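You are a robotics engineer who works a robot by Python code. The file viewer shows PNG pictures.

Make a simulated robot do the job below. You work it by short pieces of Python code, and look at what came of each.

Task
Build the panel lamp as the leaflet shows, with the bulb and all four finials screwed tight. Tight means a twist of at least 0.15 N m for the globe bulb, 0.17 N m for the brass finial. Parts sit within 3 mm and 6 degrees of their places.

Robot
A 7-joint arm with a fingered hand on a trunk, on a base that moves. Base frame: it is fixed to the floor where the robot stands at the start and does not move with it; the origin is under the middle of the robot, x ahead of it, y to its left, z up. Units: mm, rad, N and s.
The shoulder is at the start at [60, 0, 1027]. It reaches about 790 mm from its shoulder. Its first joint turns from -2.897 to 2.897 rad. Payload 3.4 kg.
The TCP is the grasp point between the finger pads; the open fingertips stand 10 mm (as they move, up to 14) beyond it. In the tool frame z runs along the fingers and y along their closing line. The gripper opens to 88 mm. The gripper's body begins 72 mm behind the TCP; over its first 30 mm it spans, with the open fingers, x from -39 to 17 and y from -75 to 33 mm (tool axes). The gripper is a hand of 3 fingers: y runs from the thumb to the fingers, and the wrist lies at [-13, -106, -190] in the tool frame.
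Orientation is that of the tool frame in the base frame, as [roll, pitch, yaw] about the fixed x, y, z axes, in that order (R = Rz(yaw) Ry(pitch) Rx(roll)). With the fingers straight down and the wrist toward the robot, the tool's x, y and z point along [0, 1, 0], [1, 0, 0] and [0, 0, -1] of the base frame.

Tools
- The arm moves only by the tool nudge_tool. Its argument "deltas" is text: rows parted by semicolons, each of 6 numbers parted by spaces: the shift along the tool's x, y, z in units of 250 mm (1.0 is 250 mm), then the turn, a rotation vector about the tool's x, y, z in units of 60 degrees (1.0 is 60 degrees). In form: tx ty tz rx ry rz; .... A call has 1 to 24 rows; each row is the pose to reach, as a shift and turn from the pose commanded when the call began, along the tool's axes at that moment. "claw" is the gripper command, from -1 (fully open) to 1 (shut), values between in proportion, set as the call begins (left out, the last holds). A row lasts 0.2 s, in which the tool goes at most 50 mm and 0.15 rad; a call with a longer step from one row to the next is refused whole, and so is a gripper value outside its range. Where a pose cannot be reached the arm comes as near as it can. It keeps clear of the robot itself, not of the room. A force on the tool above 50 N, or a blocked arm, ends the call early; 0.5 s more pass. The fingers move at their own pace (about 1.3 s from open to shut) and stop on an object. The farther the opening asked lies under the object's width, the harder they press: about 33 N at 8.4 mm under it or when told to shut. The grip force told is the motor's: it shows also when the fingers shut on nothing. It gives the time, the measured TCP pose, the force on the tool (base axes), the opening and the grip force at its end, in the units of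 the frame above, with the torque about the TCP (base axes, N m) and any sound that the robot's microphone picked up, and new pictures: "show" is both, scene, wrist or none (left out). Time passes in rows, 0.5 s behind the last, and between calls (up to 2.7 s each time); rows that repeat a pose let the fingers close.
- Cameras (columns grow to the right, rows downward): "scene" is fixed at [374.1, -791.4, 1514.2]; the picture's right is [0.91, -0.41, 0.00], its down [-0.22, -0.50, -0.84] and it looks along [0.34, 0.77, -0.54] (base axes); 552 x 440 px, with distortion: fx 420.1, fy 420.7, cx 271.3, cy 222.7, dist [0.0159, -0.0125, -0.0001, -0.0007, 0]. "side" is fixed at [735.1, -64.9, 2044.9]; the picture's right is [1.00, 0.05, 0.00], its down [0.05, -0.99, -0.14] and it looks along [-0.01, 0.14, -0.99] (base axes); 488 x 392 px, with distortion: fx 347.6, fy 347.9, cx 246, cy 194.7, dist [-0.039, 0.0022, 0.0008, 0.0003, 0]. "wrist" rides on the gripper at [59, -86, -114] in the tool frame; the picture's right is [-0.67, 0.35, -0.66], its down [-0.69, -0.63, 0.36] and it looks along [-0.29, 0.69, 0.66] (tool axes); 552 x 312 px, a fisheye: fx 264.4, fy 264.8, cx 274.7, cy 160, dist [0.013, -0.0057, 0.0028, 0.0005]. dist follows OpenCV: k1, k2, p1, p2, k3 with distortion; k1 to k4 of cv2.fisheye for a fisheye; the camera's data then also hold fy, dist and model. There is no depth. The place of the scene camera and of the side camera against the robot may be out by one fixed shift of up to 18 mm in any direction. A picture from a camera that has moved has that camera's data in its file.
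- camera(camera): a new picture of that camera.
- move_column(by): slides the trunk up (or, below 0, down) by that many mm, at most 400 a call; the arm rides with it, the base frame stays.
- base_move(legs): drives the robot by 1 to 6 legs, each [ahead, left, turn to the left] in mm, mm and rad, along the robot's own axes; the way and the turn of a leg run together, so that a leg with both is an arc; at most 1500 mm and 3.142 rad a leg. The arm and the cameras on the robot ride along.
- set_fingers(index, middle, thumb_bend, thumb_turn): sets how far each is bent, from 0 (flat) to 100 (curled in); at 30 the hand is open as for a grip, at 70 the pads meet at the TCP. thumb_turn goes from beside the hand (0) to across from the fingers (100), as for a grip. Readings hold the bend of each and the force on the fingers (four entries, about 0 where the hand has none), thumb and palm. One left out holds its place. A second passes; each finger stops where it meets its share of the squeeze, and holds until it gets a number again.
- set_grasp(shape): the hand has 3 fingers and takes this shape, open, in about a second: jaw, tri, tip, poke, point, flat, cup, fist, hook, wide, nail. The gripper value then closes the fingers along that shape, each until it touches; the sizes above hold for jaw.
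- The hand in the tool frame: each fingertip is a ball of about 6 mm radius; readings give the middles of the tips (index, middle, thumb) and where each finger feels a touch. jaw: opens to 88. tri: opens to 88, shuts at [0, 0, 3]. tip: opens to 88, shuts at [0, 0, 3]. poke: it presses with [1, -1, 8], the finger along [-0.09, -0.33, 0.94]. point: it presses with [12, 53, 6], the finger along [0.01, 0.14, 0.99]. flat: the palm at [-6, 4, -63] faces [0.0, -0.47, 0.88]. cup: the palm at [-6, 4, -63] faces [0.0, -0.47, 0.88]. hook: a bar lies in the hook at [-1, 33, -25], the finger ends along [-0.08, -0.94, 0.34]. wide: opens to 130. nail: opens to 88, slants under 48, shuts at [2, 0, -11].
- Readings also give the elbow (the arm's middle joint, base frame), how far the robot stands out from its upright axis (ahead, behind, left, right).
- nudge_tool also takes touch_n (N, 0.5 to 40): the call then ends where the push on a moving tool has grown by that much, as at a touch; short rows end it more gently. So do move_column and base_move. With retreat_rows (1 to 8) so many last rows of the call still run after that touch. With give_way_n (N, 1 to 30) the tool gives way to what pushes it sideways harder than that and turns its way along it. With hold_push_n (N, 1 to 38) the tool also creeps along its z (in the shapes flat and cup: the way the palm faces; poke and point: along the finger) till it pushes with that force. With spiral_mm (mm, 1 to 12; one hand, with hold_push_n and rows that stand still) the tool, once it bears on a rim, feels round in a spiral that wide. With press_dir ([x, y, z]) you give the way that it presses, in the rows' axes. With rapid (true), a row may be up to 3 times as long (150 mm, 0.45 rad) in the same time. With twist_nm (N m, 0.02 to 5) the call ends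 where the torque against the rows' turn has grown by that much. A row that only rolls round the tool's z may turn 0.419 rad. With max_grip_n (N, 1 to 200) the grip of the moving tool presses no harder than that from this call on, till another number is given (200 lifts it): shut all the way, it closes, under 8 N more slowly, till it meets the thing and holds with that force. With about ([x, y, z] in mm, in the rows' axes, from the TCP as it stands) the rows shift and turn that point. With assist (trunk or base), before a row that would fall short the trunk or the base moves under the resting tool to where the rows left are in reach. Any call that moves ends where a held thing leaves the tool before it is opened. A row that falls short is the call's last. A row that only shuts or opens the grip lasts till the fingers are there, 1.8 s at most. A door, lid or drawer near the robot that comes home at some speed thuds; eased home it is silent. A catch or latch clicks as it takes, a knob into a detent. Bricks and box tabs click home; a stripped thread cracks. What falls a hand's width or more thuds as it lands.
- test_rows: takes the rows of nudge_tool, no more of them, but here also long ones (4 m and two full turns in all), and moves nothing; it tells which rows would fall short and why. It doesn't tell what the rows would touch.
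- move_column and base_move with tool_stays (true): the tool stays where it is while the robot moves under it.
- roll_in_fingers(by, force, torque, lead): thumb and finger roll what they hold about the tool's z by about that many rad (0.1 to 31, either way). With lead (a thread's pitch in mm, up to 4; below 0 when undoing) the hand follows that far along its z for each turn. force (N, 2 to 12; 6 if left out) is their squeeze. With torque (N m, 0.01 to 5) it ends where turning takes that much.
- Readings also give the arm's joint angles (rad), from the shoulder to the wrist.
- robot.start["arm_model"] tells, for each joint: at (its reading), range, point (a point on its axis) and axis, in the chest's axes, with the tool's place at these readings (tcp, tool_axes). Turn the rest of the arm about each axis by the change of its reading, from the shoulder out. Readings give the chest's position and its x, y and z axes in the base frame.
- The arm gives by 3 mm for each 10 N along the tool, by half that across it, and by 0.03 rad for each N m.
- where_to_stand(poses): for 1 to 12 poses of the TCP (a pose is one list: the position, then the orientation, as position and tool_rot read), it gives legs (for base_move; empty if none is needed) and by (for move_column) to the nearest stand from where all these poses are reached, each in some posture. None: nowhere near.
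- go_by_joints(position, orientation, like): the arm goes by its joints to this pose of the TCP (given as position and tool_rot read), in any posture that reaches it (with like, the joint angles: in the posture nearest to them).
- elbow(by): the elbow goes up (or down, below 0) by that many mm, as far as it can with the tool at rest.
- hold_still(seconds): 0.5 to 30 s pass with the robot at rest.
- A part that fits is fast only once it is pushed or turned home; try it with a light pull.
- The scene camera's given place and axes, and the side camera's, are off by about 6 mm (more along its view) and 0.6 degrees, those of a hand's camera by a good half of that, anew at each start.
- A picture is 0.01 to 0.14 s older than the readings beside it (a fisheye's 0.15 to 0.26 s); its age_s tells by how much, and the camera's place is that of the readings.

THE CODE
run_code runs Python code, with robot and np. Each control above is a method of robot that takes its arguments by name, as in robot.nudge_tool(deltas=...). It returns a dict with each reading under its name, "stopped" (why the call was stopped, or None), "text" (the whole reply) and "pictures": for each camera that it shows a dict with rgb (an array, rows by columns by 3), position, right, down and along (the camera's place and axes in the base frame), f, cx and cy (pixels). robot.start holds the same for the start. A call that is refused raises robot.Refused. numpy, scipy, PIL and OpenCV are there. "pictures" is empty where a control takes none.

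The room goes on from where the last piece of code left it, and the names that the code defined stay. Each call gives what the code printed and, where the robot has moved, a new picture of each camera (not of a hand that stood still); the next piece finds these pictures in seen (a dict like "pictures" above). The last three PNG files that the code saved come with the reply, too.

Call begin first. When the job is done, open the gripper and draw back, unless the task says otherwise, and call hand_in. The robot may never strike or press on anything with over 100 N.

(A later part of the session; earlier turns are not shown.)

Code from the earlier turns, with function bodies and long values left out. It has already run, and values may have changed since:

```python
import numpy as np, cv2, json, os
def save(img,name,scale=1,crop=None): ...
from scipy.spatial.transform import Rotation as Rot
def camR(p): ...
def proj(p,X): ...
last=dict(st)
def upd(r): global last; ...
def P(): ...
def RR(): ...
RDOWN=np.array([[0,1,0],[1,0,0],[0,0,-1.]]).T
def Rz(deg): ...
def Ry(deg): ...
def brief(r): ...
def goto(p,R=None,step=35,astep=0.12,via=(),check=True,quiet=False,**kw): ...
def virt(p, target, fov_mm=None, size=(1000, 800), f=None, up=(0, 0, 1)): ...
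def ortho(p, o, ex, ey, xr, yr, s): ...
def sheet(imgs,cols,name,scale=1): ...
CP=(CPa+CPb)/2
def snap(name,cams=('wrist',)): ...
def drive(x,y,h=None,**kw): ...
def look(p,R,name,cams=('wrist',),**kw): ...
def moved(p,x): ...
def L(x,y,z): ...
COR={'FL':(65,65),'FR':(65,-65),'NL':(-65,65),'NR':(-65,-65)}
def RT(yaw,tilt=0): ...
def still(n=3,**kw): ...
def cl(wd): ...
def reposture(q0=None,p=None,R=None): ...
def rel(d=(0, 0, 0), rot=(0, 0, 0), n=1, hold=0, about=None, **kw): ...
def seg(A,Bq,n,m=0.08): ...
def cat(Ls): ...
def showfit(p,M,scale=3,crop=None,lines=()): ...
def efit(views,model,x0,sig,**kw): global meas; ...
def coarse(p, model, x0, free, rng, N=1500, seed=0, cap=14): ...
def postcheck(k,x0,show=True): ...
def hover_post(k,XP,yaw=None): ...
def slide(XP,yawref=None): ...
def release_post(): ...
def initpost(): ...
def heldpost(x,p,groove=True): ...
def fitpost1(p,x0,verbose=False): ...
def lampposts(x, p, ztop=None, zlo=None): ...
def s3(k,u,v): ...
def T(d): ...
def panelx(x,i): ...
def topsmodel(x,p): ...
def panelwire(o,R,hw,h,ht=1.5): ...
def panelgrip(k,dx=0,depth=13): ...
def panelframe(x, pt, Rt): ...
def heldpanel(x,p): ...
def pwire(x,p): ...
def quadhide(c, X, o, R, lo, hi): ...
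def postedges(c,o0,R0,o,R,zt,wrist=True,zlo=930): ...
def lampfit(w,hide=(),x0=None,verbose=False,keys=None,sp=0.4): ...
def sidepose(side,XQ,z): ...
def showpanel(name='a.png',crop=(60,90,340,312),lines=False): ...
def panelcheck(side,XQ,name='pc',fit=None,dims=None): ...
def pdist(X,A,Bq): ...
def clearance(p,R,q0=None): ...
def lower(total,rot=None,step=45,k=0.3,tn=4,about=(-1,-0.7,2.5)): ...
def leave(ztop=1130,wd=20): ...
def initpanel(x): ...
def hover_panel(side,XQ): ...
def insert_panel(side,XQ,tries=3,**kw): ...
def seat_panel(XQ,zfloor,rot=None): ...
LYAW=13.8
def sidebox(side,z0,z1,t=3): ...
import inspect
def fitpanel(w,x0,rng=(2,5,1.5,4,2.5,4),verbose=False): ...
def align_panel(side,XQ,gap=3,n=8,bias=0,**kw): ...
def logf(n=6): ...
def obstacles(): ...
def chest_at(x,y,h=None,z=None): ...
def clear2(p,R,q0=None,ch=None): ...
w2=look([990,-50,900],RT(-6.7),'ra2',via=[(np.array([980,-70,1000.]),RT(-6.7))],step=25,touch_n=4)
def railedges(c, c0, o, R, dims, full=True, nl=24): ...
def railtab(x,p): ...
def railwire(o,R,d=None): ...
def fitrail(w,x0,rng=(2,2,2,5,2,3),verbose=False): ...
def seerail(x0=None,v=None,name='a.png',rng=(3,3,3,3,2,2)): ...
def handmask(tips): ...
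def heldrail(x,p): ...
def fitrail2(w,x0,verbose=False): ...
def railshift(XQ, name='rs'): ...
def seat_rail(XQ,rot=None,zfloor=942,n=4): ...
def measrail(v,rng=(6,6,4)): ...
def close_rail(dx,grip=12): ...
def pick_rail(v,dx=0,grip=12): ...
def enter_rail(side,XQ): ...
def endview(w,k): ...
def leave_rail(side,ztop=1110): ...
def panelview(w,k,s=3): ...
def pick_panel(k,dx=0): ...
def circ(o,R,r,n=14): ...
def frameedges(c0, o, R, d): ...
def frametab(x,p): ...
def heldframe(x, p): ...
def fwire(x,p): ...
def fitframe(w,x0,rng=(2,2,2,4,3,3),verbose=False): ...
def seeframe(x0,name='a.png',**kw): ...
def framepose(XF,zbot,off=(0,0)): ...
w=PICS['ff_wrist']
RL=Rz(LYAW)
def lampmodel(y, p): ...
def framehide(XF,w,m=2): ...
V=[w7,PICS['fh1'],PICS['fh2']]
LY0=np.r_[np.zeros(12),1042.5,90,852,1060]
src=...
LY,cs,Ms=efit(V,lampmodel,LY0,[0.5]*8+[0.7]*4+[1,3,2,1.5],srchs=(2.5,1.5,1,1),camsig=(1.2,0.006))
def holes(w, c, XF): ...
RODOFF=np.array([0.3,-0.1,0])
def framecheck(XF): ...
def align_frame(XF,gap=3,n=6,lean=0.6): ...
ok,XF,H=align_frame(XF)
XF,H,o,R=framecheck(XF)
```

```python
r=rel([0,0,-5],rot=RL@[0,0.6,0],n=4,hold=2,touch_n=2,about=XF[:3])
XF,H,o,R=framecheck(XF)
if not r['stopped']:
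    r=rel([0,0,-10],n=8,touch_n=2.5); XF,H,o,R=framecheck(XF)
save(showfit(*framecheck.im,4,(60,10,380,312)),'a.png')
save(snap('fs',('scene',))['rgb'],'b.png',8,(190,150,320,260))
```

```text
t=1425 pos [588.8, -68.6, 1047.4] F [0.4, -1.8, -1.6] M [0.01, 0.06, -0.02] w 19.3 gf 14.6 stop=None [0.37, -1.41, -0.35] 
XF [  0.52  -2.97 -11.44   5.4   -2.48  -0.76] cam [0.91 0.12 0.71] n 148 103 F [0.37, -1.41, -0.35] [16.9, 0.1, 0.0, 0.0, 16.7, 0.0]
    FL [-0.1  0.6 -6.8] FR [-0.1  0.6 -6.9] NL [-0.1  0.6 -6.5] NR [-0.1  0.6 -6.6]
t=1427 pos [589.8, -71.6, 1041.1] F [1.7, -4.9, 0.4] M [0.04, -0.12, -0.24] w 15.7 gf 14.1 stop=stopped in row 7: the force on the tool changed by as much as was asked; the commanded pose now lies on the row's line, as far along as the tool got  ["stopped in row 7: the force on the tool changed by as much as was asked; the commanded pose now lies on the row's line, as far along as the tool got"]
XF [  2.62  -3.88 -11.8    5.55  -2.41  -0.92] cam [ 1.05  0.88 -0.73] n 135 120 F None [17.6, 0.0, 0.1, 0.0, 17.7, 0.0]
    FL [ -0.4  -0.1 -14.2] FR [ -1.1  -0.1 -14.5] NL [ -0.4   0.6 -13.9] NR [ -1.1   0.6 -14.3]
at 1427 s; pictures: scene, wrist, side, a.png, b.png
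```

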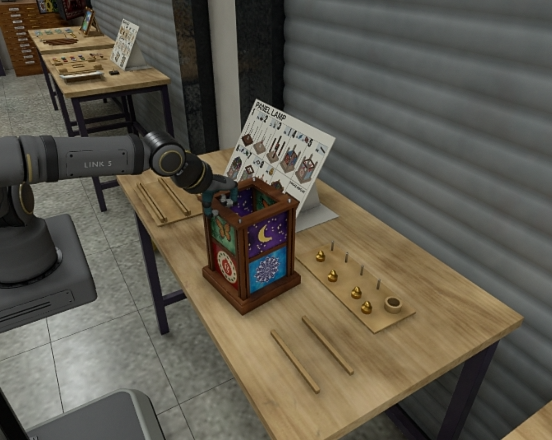

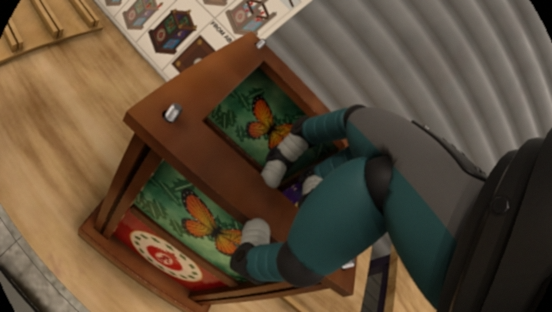

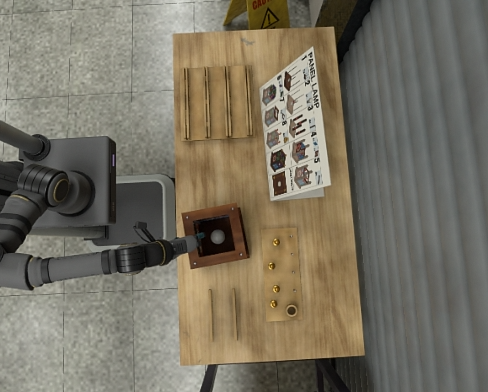

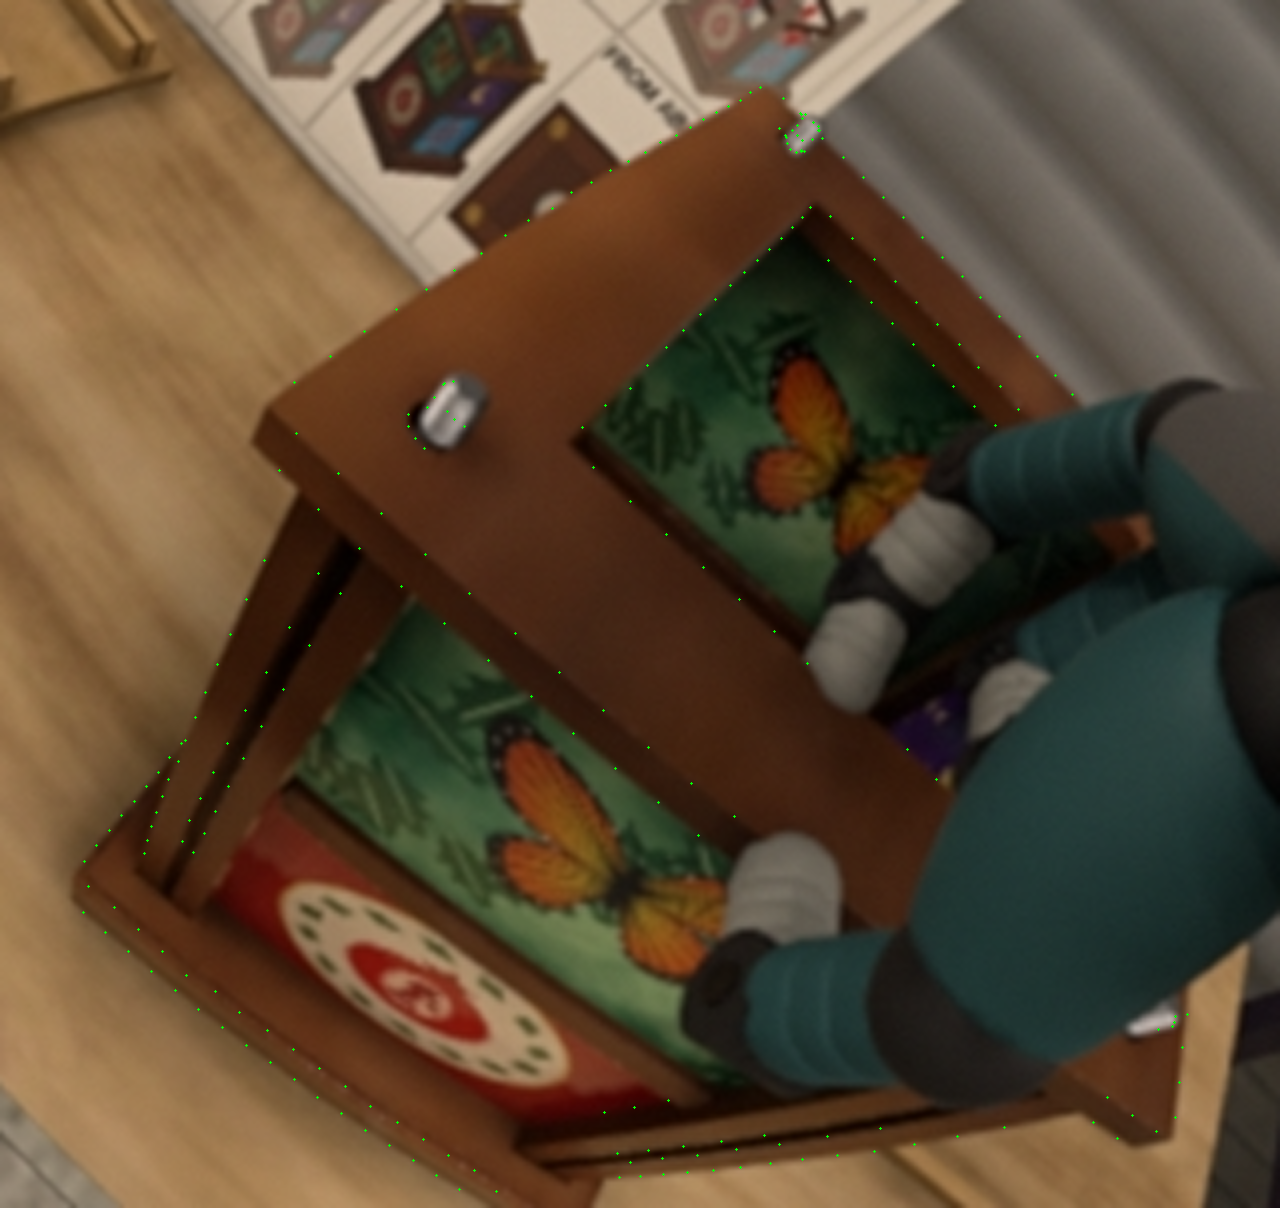

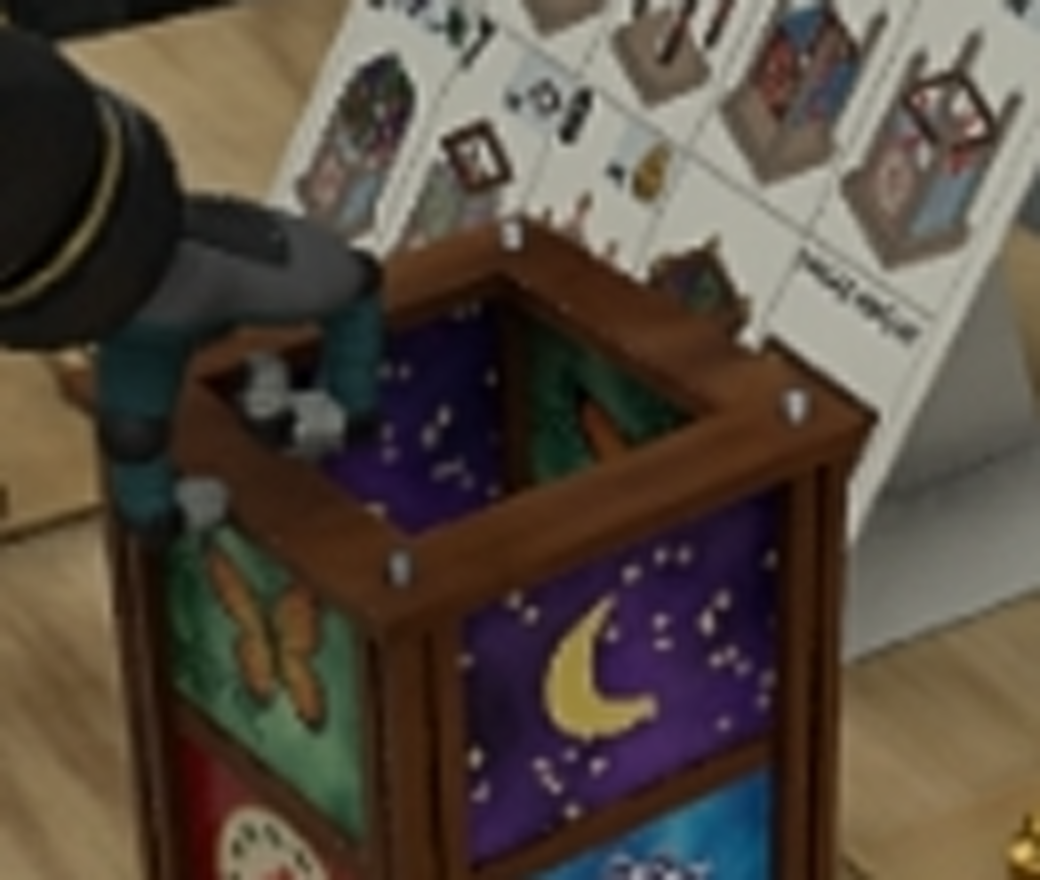

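```python
r=still(5,claw=cl(42)); print(brief(r),r['finger forces'],r['fingertips'])
r=rel([0,0,25],n=6,touch_n=2); assert not r['stopped']
goto(P()+[0,0,50],RR(),step=15)
upd(robot.set_grasp(shape='jaw'))
reposture([0,0,0,2,0,0.7,0])
drive(240,-110); upd(robot.hold_still(seconds=0.5))
Rv=RT(LYAW,25); pv=L(-10,15,1260)-Rv@CP
w10=look(pv,Rv,'top2',step=25,claw=cl(88))
save(ortho(w10,L(0,0,1051),-RL[:,1],-RL[:,0],(-90,90),(-90,90),6),'a.png')
save(snap('fs',('scene',))['rgb'],'b.png',6,(190,160,320,325))
```

```text
t=1430 pos [589.9, -71.4, 1041.5] F [-0.1, 0.2, -0.1] M [0.03, 0.0, 0.0] w 41.7 gf 0.0 stop=None [0.0, 0.0, 0.0, 0.0, 0.0, 0.0] [[1.3, 27.1, -11.3], [-6.5, -3.4, -39.7], [0.1, -27.9, -11.1]]
t=1432 pos [589.4, -69.2, 1067.6] F [-0.4, 0.5, -0.1] M [-0.01, 0.03, 0.0] w 41.7 gf 0.1 stop=None  
t=1433 pos [589.4, -68.1, 1118.2] F [0.1, 0.2, -0.3] M [-0.01, 0.01, -0.01] w 41.7 gf 0.2 stop=None err [0.  1.1 0.6] 0.000
q [ 0.34  0.02 -0.29  1.88  0.73  0.83 -1.14] e 0.02 path min [ 545.26  -82.69 1116.57] max [ 589.4   -55.46 1210.7 ]
t=1437 pos [589.9, -68.4, 1118.5] F [-0.6, 0.0, 1.0] M [-0.01, 0.0, 0.02] w 87.6 gf 0.0 stop=None [0.077, 0.031, -0.571, 1.878, 0.749, 0.838, -1.155]
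base [242.8, -111.0, 0.102] t=1438 pos [711.1, -230.6, 1118.4] F [0.3, 0.8, -0.9] M [0.02, -0.02, 0.03] w 87.6 gf 0.1 stop=None
t=1441 pos [675.2, -86.2, 1124.9] F [-0.1, -0.4, -0.5] M [0.02, -0.01, -0.01] w 87.6 gf 0.0 stop=None err [ 0.1  1.9 -0.6] 0.003
top2 [-0.178, 0.07, -0.298, 1.684, 0.079, 1.19, -0.272]
at 1441 s; pictures: scene, wrist, side, a.png, b.png
```

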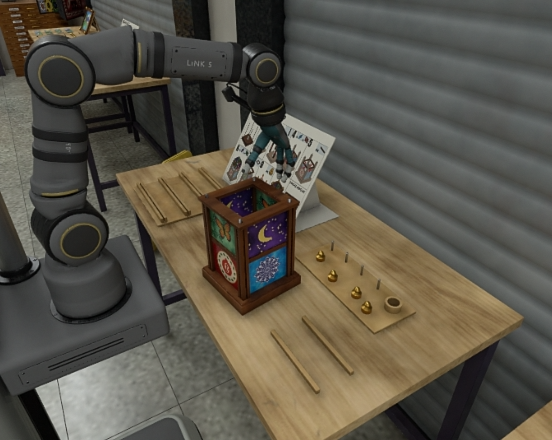

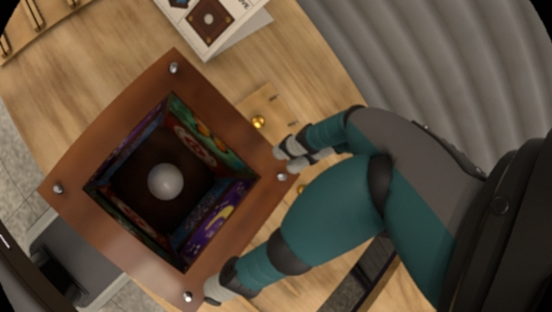

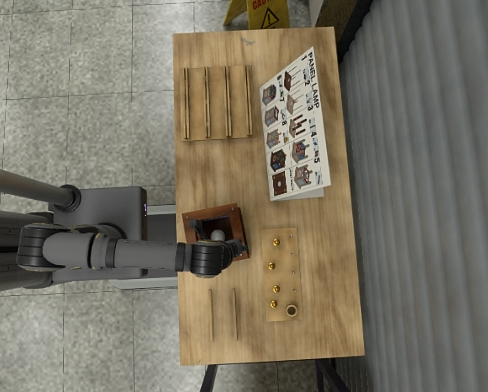

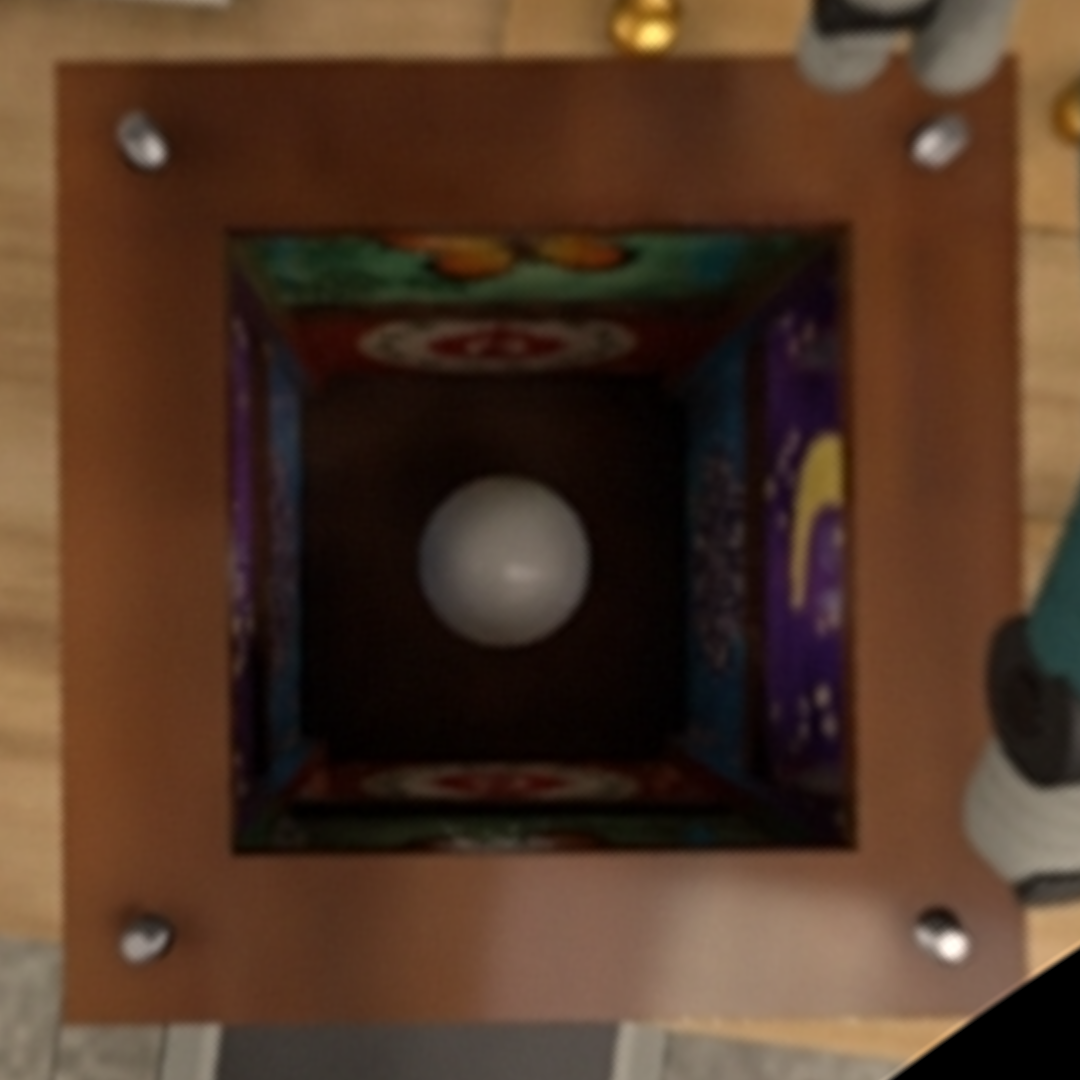

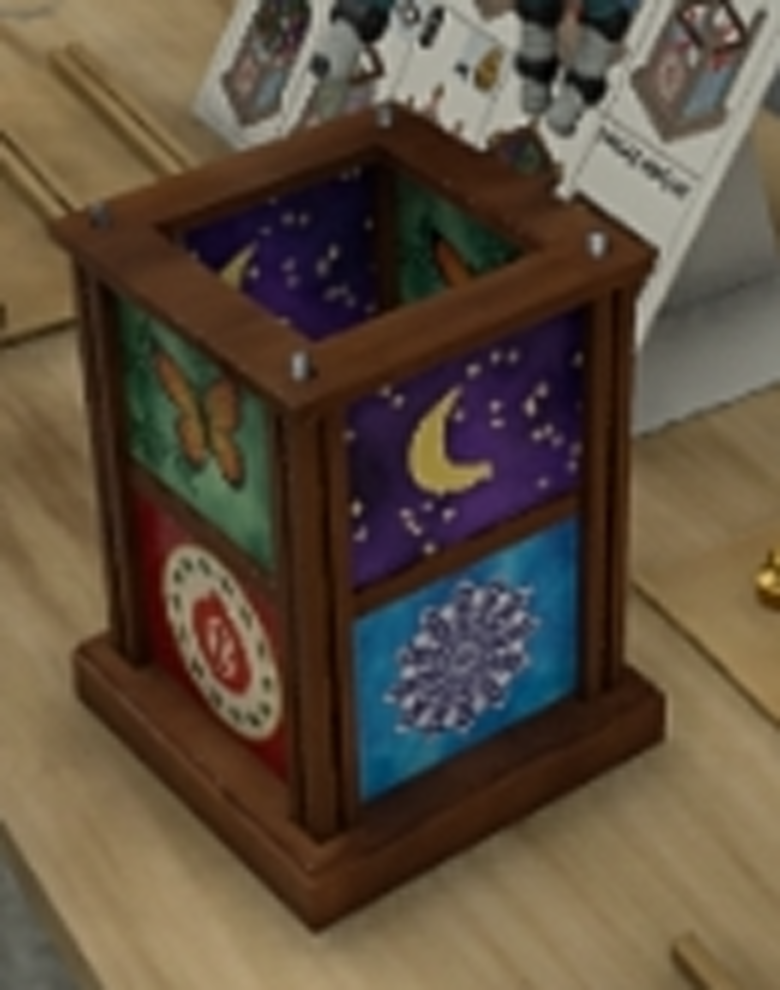

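```python
DONE=[]
def obstacles():
    O={}
    O['posts']=(np.concatenate([np.linspace(L(a,b,860),L(a,b,1040),20) for a,b in COR.values()]),13)
    s=np.linspace(-78,78,27); O['frame']=(np.array([L(a,b,1047) for a in s for b in(-76,76)]+[L(b,a,1047) for a in s for b in(-76,76)]),5)
    O['walls']=(np.array([L(*ab,z) for z in range(860,1041,20) for a in np.linspace(-60,60,7) for b in(-66,66) for ab in((a,b),(b,a))]),6)
    if DONE: O['finials']=(np.concatenate([np.linspace(L(*COR[k],1058),L(*COR[k],1075),3) for k in DONE]),12)
    A,B_,C_,D=np.array([911,520,1093.]),np.array([970,110,1090.]),np.array([820,82,821.]),np.array([762,495,821.])
    u,v=np.meshgrid(np.linspace(0,1,42),np.linspace(0,1,32)); u=u.reshape(-1,1); v=v.reshape(-1,1)
    O['leaf']=((A*(1-u)+B_*u)*(1-v)+(D*(1-u)+C_*u)*v,2)
    return O
FIN=[np.array(a) for a in[(844,-60.8),(831.5,-142),(850.5,-216),(845,-265.3)]]
for b in[(250,-160),(280,-185),(345,-145)]:
    for i,f in enumerate(FIN):
        for yw in(30,50,70,90):
            c=clear2(np.r_[f,835],RT(yw),[0.3,0.8,0,1.4,0.5,0.6,-1.2],chest_at(*b))
            m=min([int(v.split()[0]) for v in c[0].values()]+[99])
            if c[1]<1 and m>15: print(b,i,yw,m,c[0],c[2][3].round(2))
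```

```text
(250, -160) 1 50 38 {'fore': '61 frame', 'wrist': '64 frame', 'flange': '65 posts', 'cam': '38 posts', 'stalk': '48 posts'} 1.42
(250, -160) 1 70 99 {} 1.18
(250, -160) 1 90 56 {'upper': '63 frame', 'fore': '56 frame'} 0.84
(250, -160) 2 30 99 {} 1.41
(250, -160) 2 50 99 {} 1.18
(250, -160) 2 70 99 {} 0.84
(250, -160) 3 30 99 {} 1.34
(250, -160) 3 50 99 {} 1.08
(250, -160) 3 70 99 {} 0.68
(280, -185) 0 90 24 {'fore': '24 frame', 'cam': '43 posts', 'stalk': '52 posts'} 1.09
(280, -185) 1 50 38 {'fore': '69 frame', 'wrist': '64 frame', 'flange': '65 posts', 'cam': '38 posts', 'stalk': '48 posts'} 1.62
(280, -185) 1 70 99 {} 1.41
(280, -185) 1 90 99 {} 1.15
(280, -185) 2 30 99 {} 1.61
(280, -185) 2 50 99 {} 1.42
(280, -185) 2 70 99 {} 1.17
(280, -185) 2 90 99 {} 0.84
(280, -185) 3 30 99 {} 1.56
(280, -185) 3 50 99 {} 1.36
(280, -185) 3 70 99 {} 1.09
(280, -185) 3 90 99 {} 0.71
(345, -145) 0 90 36 {'fore': '36 frame', 'cam': '43 posts', 'stalk': '52 posts'} 1.53
(345, -145) 1 50 38 {'wrist': '68 frame', 'flange': '65 posts', 'cam': '38 posts', 'stalk': '48 posts'} 1.9
(345, -145) 1 70 99 {} 1.72
(345, -145) 1 90 99 {} 1.53
(345, -145) 2 30 99 {} 1.87
(345, -145) 2 50 99 {} 1.7
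(345, -145) 2 70 99 {} 1.49
(345, -145) 2 90 99 {} 1.27
(345, -145) 3 30 99 {} 1.79
(345, -145) 3 50 99 {} 1.6
(345, -145) 3 70 99 {} 1.39
(345, -145) 3 90 99 {} 1.15
at 1441 s; pictures: none, as the robot has not moved
```

```python
goto([720,-180,1130],RT(30),step=30)
drive(250,-160); upd(robot.hold_still(seconds=0.5))
reposture()
Rg=RT(35)
f=FIN[2]
wf1=look(np.r_[f,824]-Rg@[35,20,75],Rg,'fin1',via=[(np.array([850,-260,1050.]),Rg)],step=25,touch_n=4,claw=cl(42))
wf2=look(np.r_[f,824]-Rg@[30,35,50],Rg,'fin2',step=15,touch_n=3)
def sideview(w,X,s=12,hw=22,zr=(-42,8)):
    d=(X-w['position']); d[2]=0; d/=np.linalg.norm(d)
    return ortho(w,X,np.cross([0,0,-1],d),[0,0,-1],(-hw,hw),zr,s)
sheet([virt(w,np.r_[f,838],fov_mm=50,size=(600,600))['rgb'] for w in(wf1,wf2)],2,'a.png')
```

```text
t=1443 pos [720.5, -180.3, 1130.8] F [0.7, 0.0, -0.6] M [0.01, 0.03, 0.0] w 87.6 gf 0.0 stop=None err [ 0.5 -0.3  0.8] 0.007
base [249.0, -160.9, 0.109] t=1444 pos [727.6, -230.8, 1131.6] F [-0.6, 0.0, 0.1] M [-0.04, 0.0, 0.0] w 87.6 gf 0.0 stop=None
q [ 0.51  0.07  0.01  1.74  0.61  1.   -1.18] e 0.00 path min [ 727.5  -230.64 1130.33] max [ 729.7 -230.5 1131.6]
t=1446 pos [728.1, -231.6, 1131.9] F [-0.1, -0.1, 0.0] M [0.01, -0.02, 0.0] w 87.6 gf 0.1 stop=None [0.503, 0.077, -0.003, 1.737, 0.611, 0.998, -1.182]
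t=1458 pos [854.1, -256.7, 899.9] F [0.4, -0.7, 0.4] M [0.0, 0.04, 0.02] w 42.3 gf 0.1 stop=None err [-0.1 -0.6  0.9] 0.003
fin1 [0.536, 0.901, 0.117, 1.29, 0.707, 0.7, -1.48]
t=1461 pos [838.3, -259.8, 873.3] F [1.1, -0.9, 0.7] M [0.03, -0.01, 0.01] w 42.3 gf 0.1 stop=None err [-0.7  0.8 -0.7] 0.007
fin2 [0.593, 0.918, 0.164, 1.368, 0.745, 0.637, -1.583]
at 1461 s; pictures: scene, wrist, side, a.png
```

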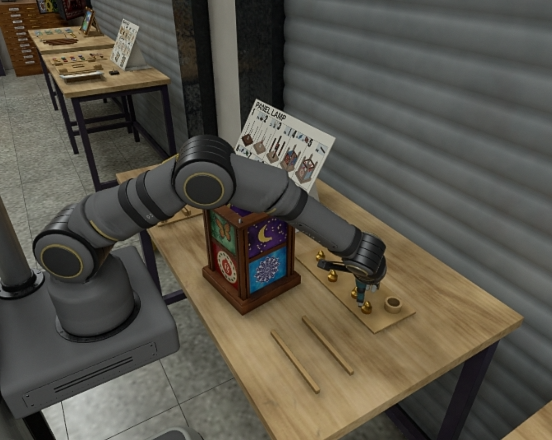

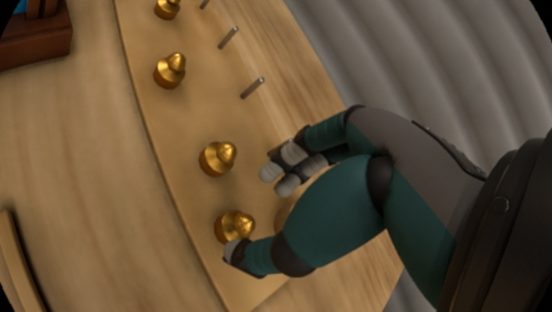

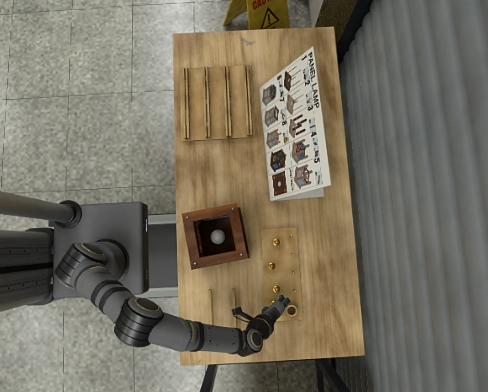

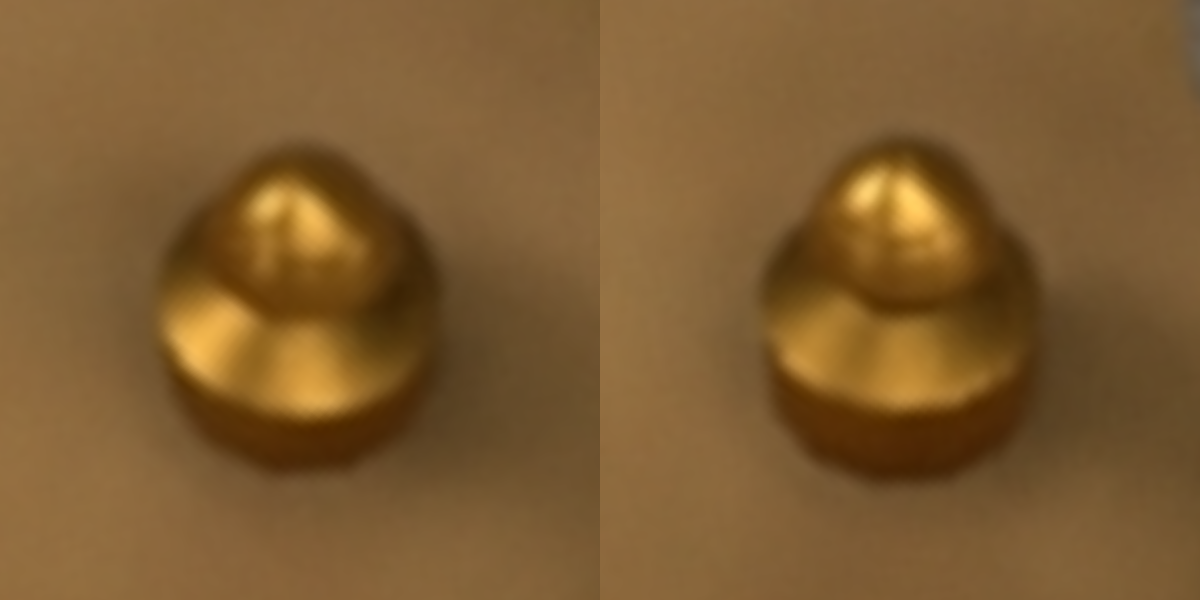

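```python
ND=np.array([11.7,11.5,7.5,24.5,4.0,31.5])   # collar radius, height; knob radius, height; tip radius, height
def finedges(c,o,a,d,n=1):
    r1,h1,rk,hk,rt,ht=d; v=c-o; u=v-(v@a)*a; u/=np.linalg.norm(u); s=np.cross(a,u); Ls=[]
    arc=lambda h,r,t:(o+a*h+r*(np.cos(t)[:,None]*u+np.sin(t)[:,None]*s),-np.sin(t)[:,None]*u+np.cos(t)[:,None]*s)
    Ls.append(arc(0,r1,np.radians(np.linspace(-80,80,20*n)))); Ls.append(arc(h1,r1,np.radians(np.linspace(-125,125,30*n))))
    for e in(-1,1): Ls.append(seg(o+e*s*r1,o+e*s*r1+a*h1,3,0.2))
    for h,r,ts in((hk,rk,np.r_[np.linspace(-95,-60,4),np.linspace(60,95,4)]),(ht,rt,np.linspace(-40,40,6))):
        m=o+a*h; k=(m-c)/np.linalg.norm(m-c); up=a-(a@k)*k; up/=np.linalg.norm(up); t=np.radians(ts)
        Ls.append((m+r*(np.cos(t)[:,None]*up+np.sin(t)[:,None]*s),-np.sin(t)[:,None]*up+np.cos(t)[:,None]*s))
    return cat(Ls)
def fintab(x,p): return cat([finedges(p['position'],np.r_[x[2*i:2*i+2],x[4]],np.array([0,0,1.]),x[5:11]) for i in range(2)])
x0=np.r_[FIN[1],FIN[2],824,ND]
x,cs,Ms=efit([wf1,wf2],fintab,x0,[3,3,3,3,0.7,1,2,1.5,3,1.5,3],srchs=(2.5,1.5,1.2,1),camsig=(0.8,0.004))
def finwire(o,a,d=None):
    d=ND if d is None else d; e1=np.cross(a,[0.3,1,0.1]); e1/=np.linalg.norm(e1); e2=np.cross(a,e1); t=np.linspace(0,2*np.pi,25)[:,None]
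    return [o+a*h+d[0]*(np.cos(t)*e1+np.sin(t)*e2) for h in(0,d[1])]+[np.array([o,o+a*(d[5]+d[4])])]
sheet([showfit(cs[1],Ms[1],10,(190,125,250,185)),showfit(cs[1],Ms[1],10,(140,40,200,100)),showfit(cs[0],Ms[0],10,tuple(np.r_[proj(wf1,np.r_[FIN[2],835])[0]-30,proj(wf1,np.r_[FIN[2],835])[0]+30].astype(int)))],3,'a.png',0.8)
```

```text
fit [ 833.3  -138.98  852.85 -215.13  824.13   11.95   10.71    8.23   17.53    6.68   20.89] +- [1.03 1.14 1.07 0.83 0.73 0.09 0.15 0.33 1.07 0.5  0.85] n 262 med 0.12 px
at 1461 s; pictures: a.png
```

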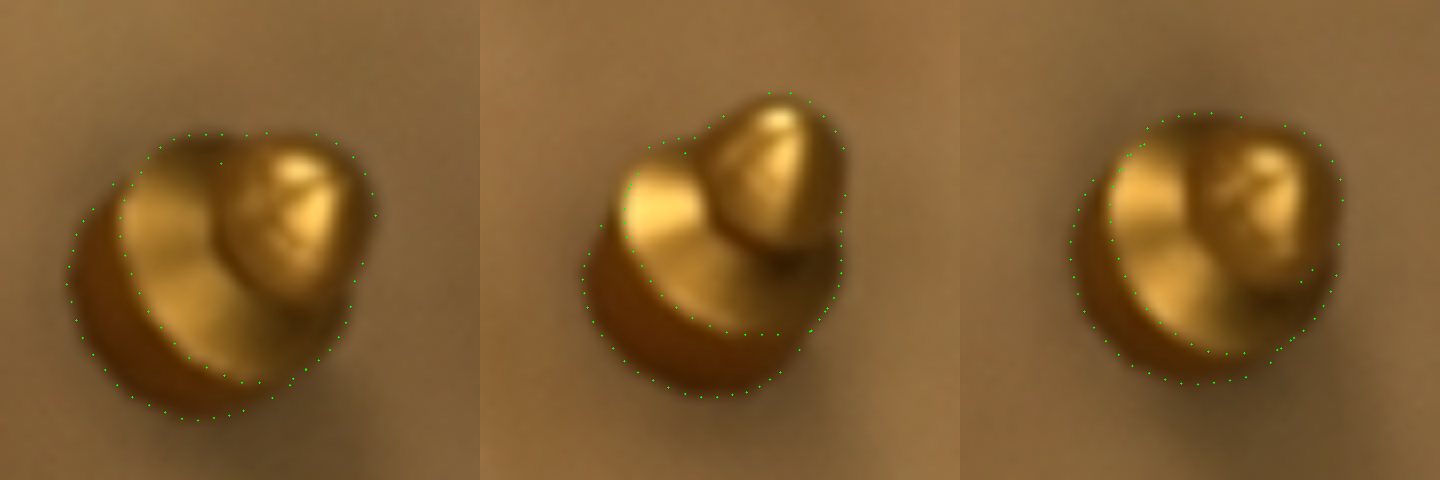

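```python
ND=np.array([11.95,10.7,8.2,17.8,6.3,21.6]); UP=np.array([0,0,1.])
FIN[1]=np.array([832.5,-140.]); FIN[2]=np.array([852,-215.5]); FIN[3]=np.array([846,-265.])
def measfin(f,rng=4):
    upd(robot.hold_still(seconds=0.5)); w=snap('fm')
    m=lambda x,p:finedges(p['position'],np.array(x[:3]),UP,ND)
    x=coarse(w,m,[f[0],f[1],824],(0,1),(rng,rng)); x,cs,Ms=efit([w],m,x,[3,3,0.3],srchs=(2,1.2,1))
    u=proj(w,x+[0,0,10])[0].astype(int); save(showfit(w,Ms[0],8,(u[0]-50,u[1]-45,u[0]+50,min(312,u[1]+45)),lines=finwire(x,UP)),'b.png'); return x[:2]
GX=np.array([-1.3,-0.5,0])
def pick_fin(f,yaw,grip=14):
    Rg=RT(yaw); pg=np.r_[f,834]-Rg@GX
    r=goto(pg-Rg@[8,10,30],Rg,claw=cl(40),step=12,touch_n=3); assert not r['stopped']
    f=measfin(f); pg=np.r_[f,834]-Rg@GX
    d=pg+[0,0,28]-P(); print('correct',d)
    r=rel(d,n=2,touch_n=2); assert not r['stopped']
    r=rel([0,0,-22],n=5,touch_n=2,claw=cl(35)); assert not r['stopped']
    r=rel([0,0,-10],n=8,touch_n=1.5); print(r['finger forces'],r.get('touch'))
    assert r['stopped'] and P()[2]<837
    rel([0,0,0.8],hold=1)
    for i in range(2):
        r=still(8,claw=1,max_grip_n=grip); print(brief(r),r['finger forces'],r['fingertips'],r.get('touch'),r['mean force'])
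        if not r['stopped']: break
    assert r['finger forces'][4]>5 and r['grip_width']>12
    return snap('fg')
w=pick_fin(FIN[2],35)
rel([0,0,10],n=3,hold=2); logf(3); w2=snap('fg2')
sheet([w['rgb'][140:280,200:340],w2['rgb'][140:280,200:340]],2,'a.png',5)
```

```text
t=1463 pos [847.9, -225.9, 862.7] F [0.0, 0.0, -0.6] M [-0.01, 0.02, -0.01] w 40.2 gf 0.0 stop=None err [-0.2  0.5 -1.3] 0.005
fit [ 853.71 -216.37  824.04] +- [0.19 0.08 0.28] n 68 med 0.17 px
correct [ 5.57 10.98 -0.7 ]
t=1464 pos [854.0, -215.0, 862.4] F [0.4, 0.7, 0.1] M [0.0, 0.01, 0.02] w 40.2 gf 0.1 stop=None  
t=1466 pos [853.0, -214.1, 840.7] F [-0.1, 0.7, 0.0] M [-0.01, 0.0, 0.01] w 36.2 gf 0.0 stop=None  
t=1467 pos [853.8, -215.1, 837.7] F [-0.7, 0.6, 1.4] M [0.01, -0.03, 0.0] w 36.1 gf 0.2 stop=stopped in row 4: the force on the tool changed by as much as was asked; the commanded pose now lies on the row's line, as far along as the tool got  ["stopped in row 4: the force on the tool changed by as much as was asked; the commanded pose now lies on the row's line, as far along as the tool got"]
[0.9, 0.2, 0.0, 0.0, 0.1, 0.0] [[7.9, 25.9, 9.6], None, None]
Traceback (most recent call last):
  File "code175", line 24, in <module>
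    w=pick_fin(FIN[2],35)
  File "code175", line 17, in pick_fin
    assert r['stopped'] and P()[2]<837
           ^^^^^^^^^^^^^^^^^^^^^^^^^^^
AssertionError
at 1467 s; pictures: scene, wrist, side, b.png
```

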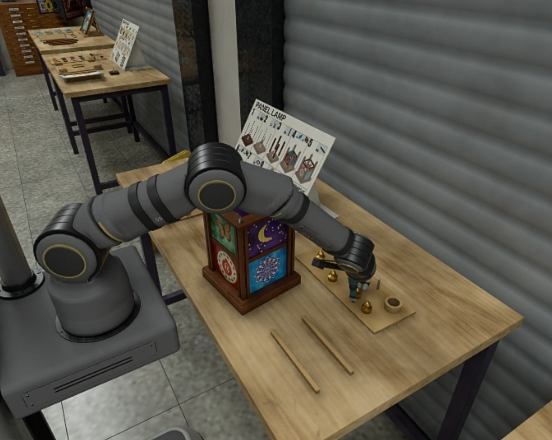

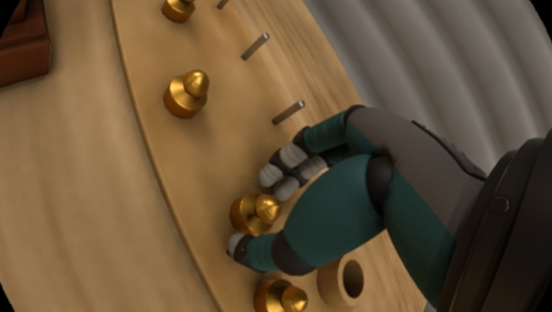

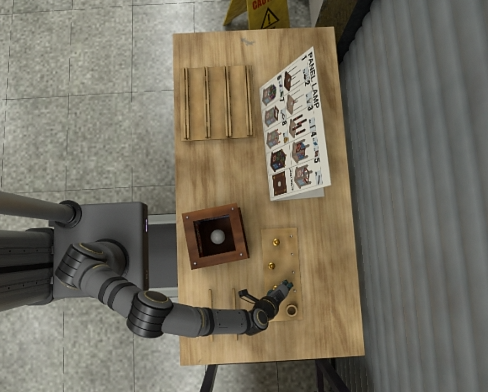

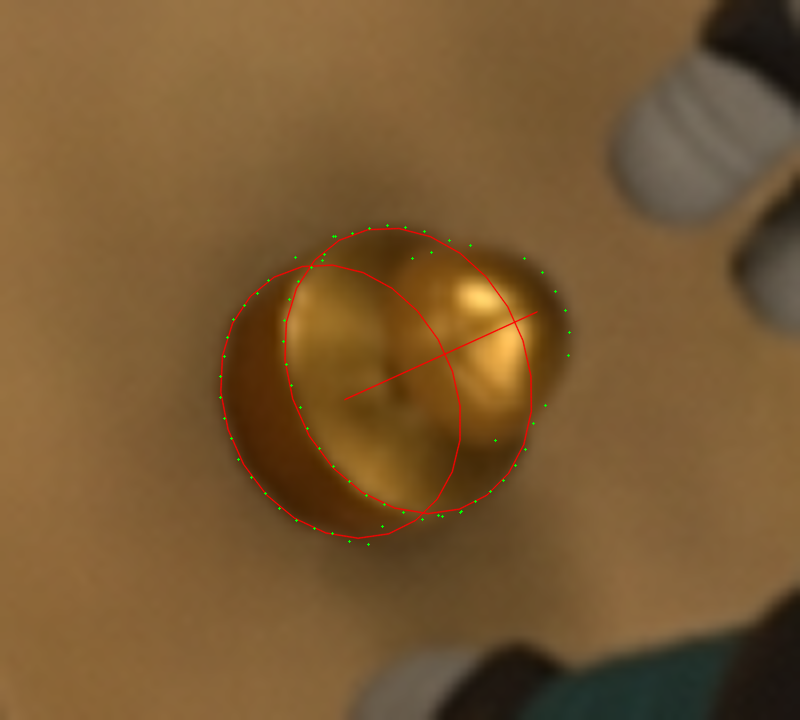

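```python
wf3=snap('fin3'); ZM=827.8
x0=np.r_[831.5,-142,851,-216,ZM,ND]
x,cs,Ms=efit([wf1,wf2,wf3],fintab,x0,[3,3,3,3,0.3,1,2,1.5,3,1.5,3],srchs=(2.5,1.5,1.2,1),camsig=(0.8,0.004)); ND=x[5:11]
print([ (c['position']-w_['position']).round(1) for c,w_ in zip(cs,[wf1,wf2,wf3])])
def heldfin(x,p):
    a=Rot.from_rotvec(np.radians([x[3],x[4],0])).apply([0,0,-1.])
    return finedges(p['position'],p['tcp']+p['R']@np.array(x[:3]),p['R']@a,ND)
XN,cs,Ms=efit([wf3],heldfin,[-1,-2,9.8,0,0],[3,3,0.2,0.2,0.2],srchs=(2.5,1.5,1.2,1))
save(showfit(wf3,Ms[0],9,(200,150,320,270),lines=finwire(wf3['tcp']+wf3['R']@XN[:3],UP)),'a.png'); print(last['fingertips'])
```

```text
fit [ 831.91 -141.57  851.01 -216.22  827.81   11.72   10.5     7.99   17.25    6.66   20.24] +- [0.73 0.85 0.75 0.68 0.3  0.07 0.11 0.2  0.67 0.4  0.66] n 367 med 0.13 px
[array([-0. , -0.2, -0.4]), array([ 0.1, -0.2,  0.4]), array([-0.1,  0.4, -0.1])]
fit [-0.16 -3.35  9.83 -0.01 -0.06] +- [0.12 0.2  0.2  0.2  0.22] n 41 med 0.14 px
[[5.1, 23.3, 3.1], [-8.9, 24.3, 3.3], [-0.5, -24.7, 2.2]]
at 1467 s; pictures: a.png
```

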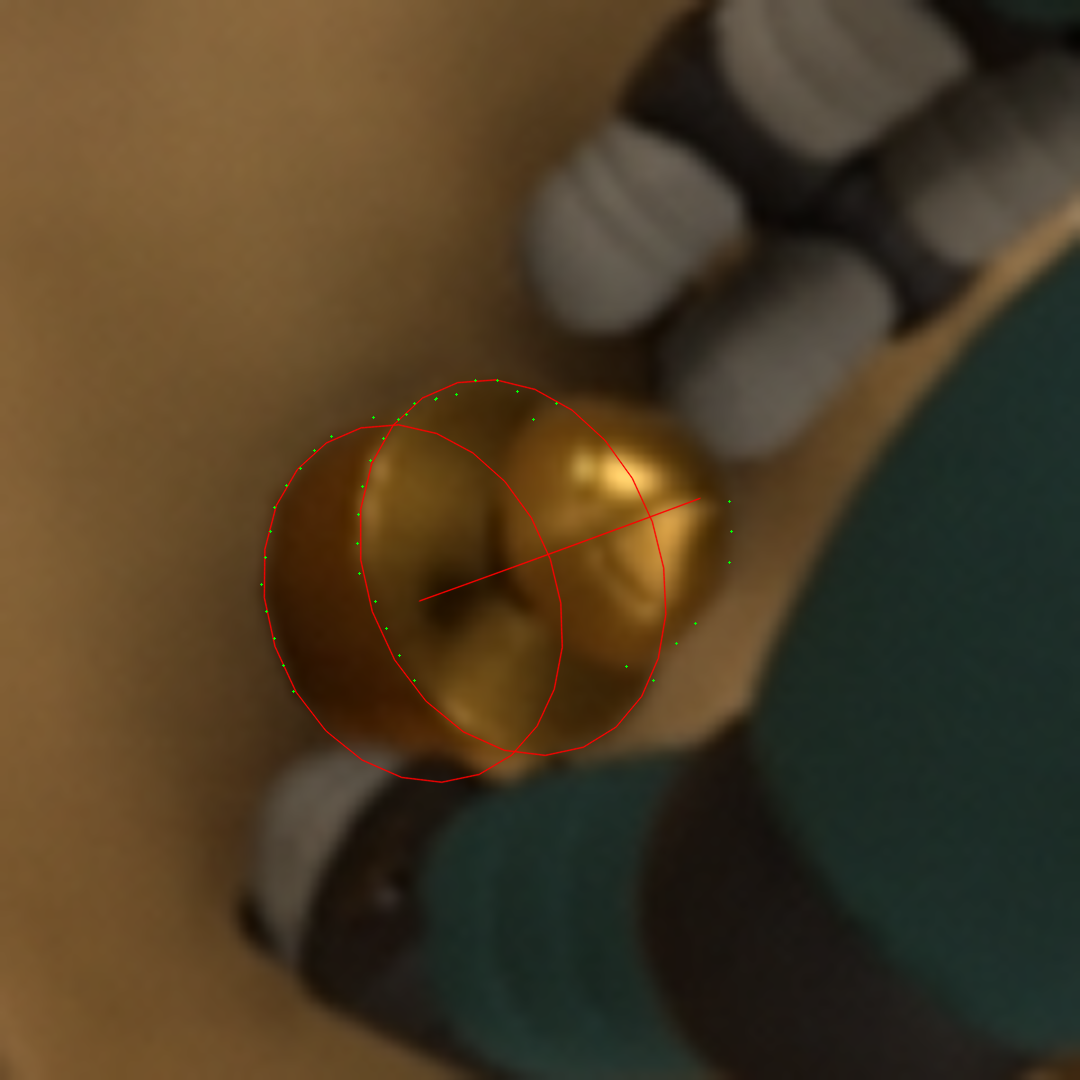

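```python
rel(RR()@[1.1,-3.4,-0.7],hold=1)
for i in range(2):
    r=still(8,claw=1,max_grip_n=14); print(brief(r),r['finger forces'],r['fingertips'],r.get('touch'),r['mean force'])
    if not r['stopped']: break
w=snap('fg'); rel([0,0,10],n=3,hold=2); logf(3); w2=snap('fg2')
sheet([w['rgb'][150:270,210:330],w2['rgb'][150:270,210:330]],2,'a.png',7)
```

```text
t=1468 pos [849.9, -215.8, 839.0] F [0.6, -0.2, -0.9] M [-0.01, -0.01, 0.03] w 36.1 gf 0.1 stop=None  
t=1470 pos [849.9, -215.9, 838.8] F [-0.1, 0.6, -0.5] M [0.01, 0.01, 0.03] w 17.5 gf 14.2 stop=None [8.1, 4.1, 0.0, 0.0, 11.7, 0.1] [[4.2, 14.0, 3.0], [-10.2, 12.0, 2.6], [0.5, -14.8, 2.6]] [[3.9, 11.0, 2.5], [-7.0, 9.8, 2.6], [-1.1, -12.3, 1.8]] [0.04, 0.0, 0.03]
t=1471 pos [851.4, -215.2, 848.0] F [-0.3, -0.2, -0.7] M [0.01, 0.04, 0.0] w 17.5 gf 13.4 stop=None [0.08, 0.07, 0.23] 
[[4.2, 14.0, 3.0], [-10.2, 12.0, 2.6], [0.5, -14.8, 2.6]] [8.0, 4.2, 0.0, 0.0, 11.8, 0.0] [64.0, 65.0, 61.0, 100.0] 14.2 17.5 [0.06, -0.25, -0.44]
[[4.2, 14.0, 3.0], [-10.2, 12.0, 2.6], [0.5, -14.8, 2.6]] [8.0, 4.1, 0.0, 0.0, 11.7, 0.0] [64.0, 65.0, 61.0, 100.0] 14.1 17.5 [-0.42, 0.01, -0.73]
[[4.2, 14.0, 3.0], [-10.2, 12.0, 2.6], [0.5, -14.8, 2.6]] [8.5, 4.9, 0.0, 0.0, 12.3, 0.1] [64.0, 64.0, 61.0, 100.0] 14.0 17.1 [0.81, -0.36, -0.52]
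at 1473 s; pictures: scene, wrist, side, a.png
```

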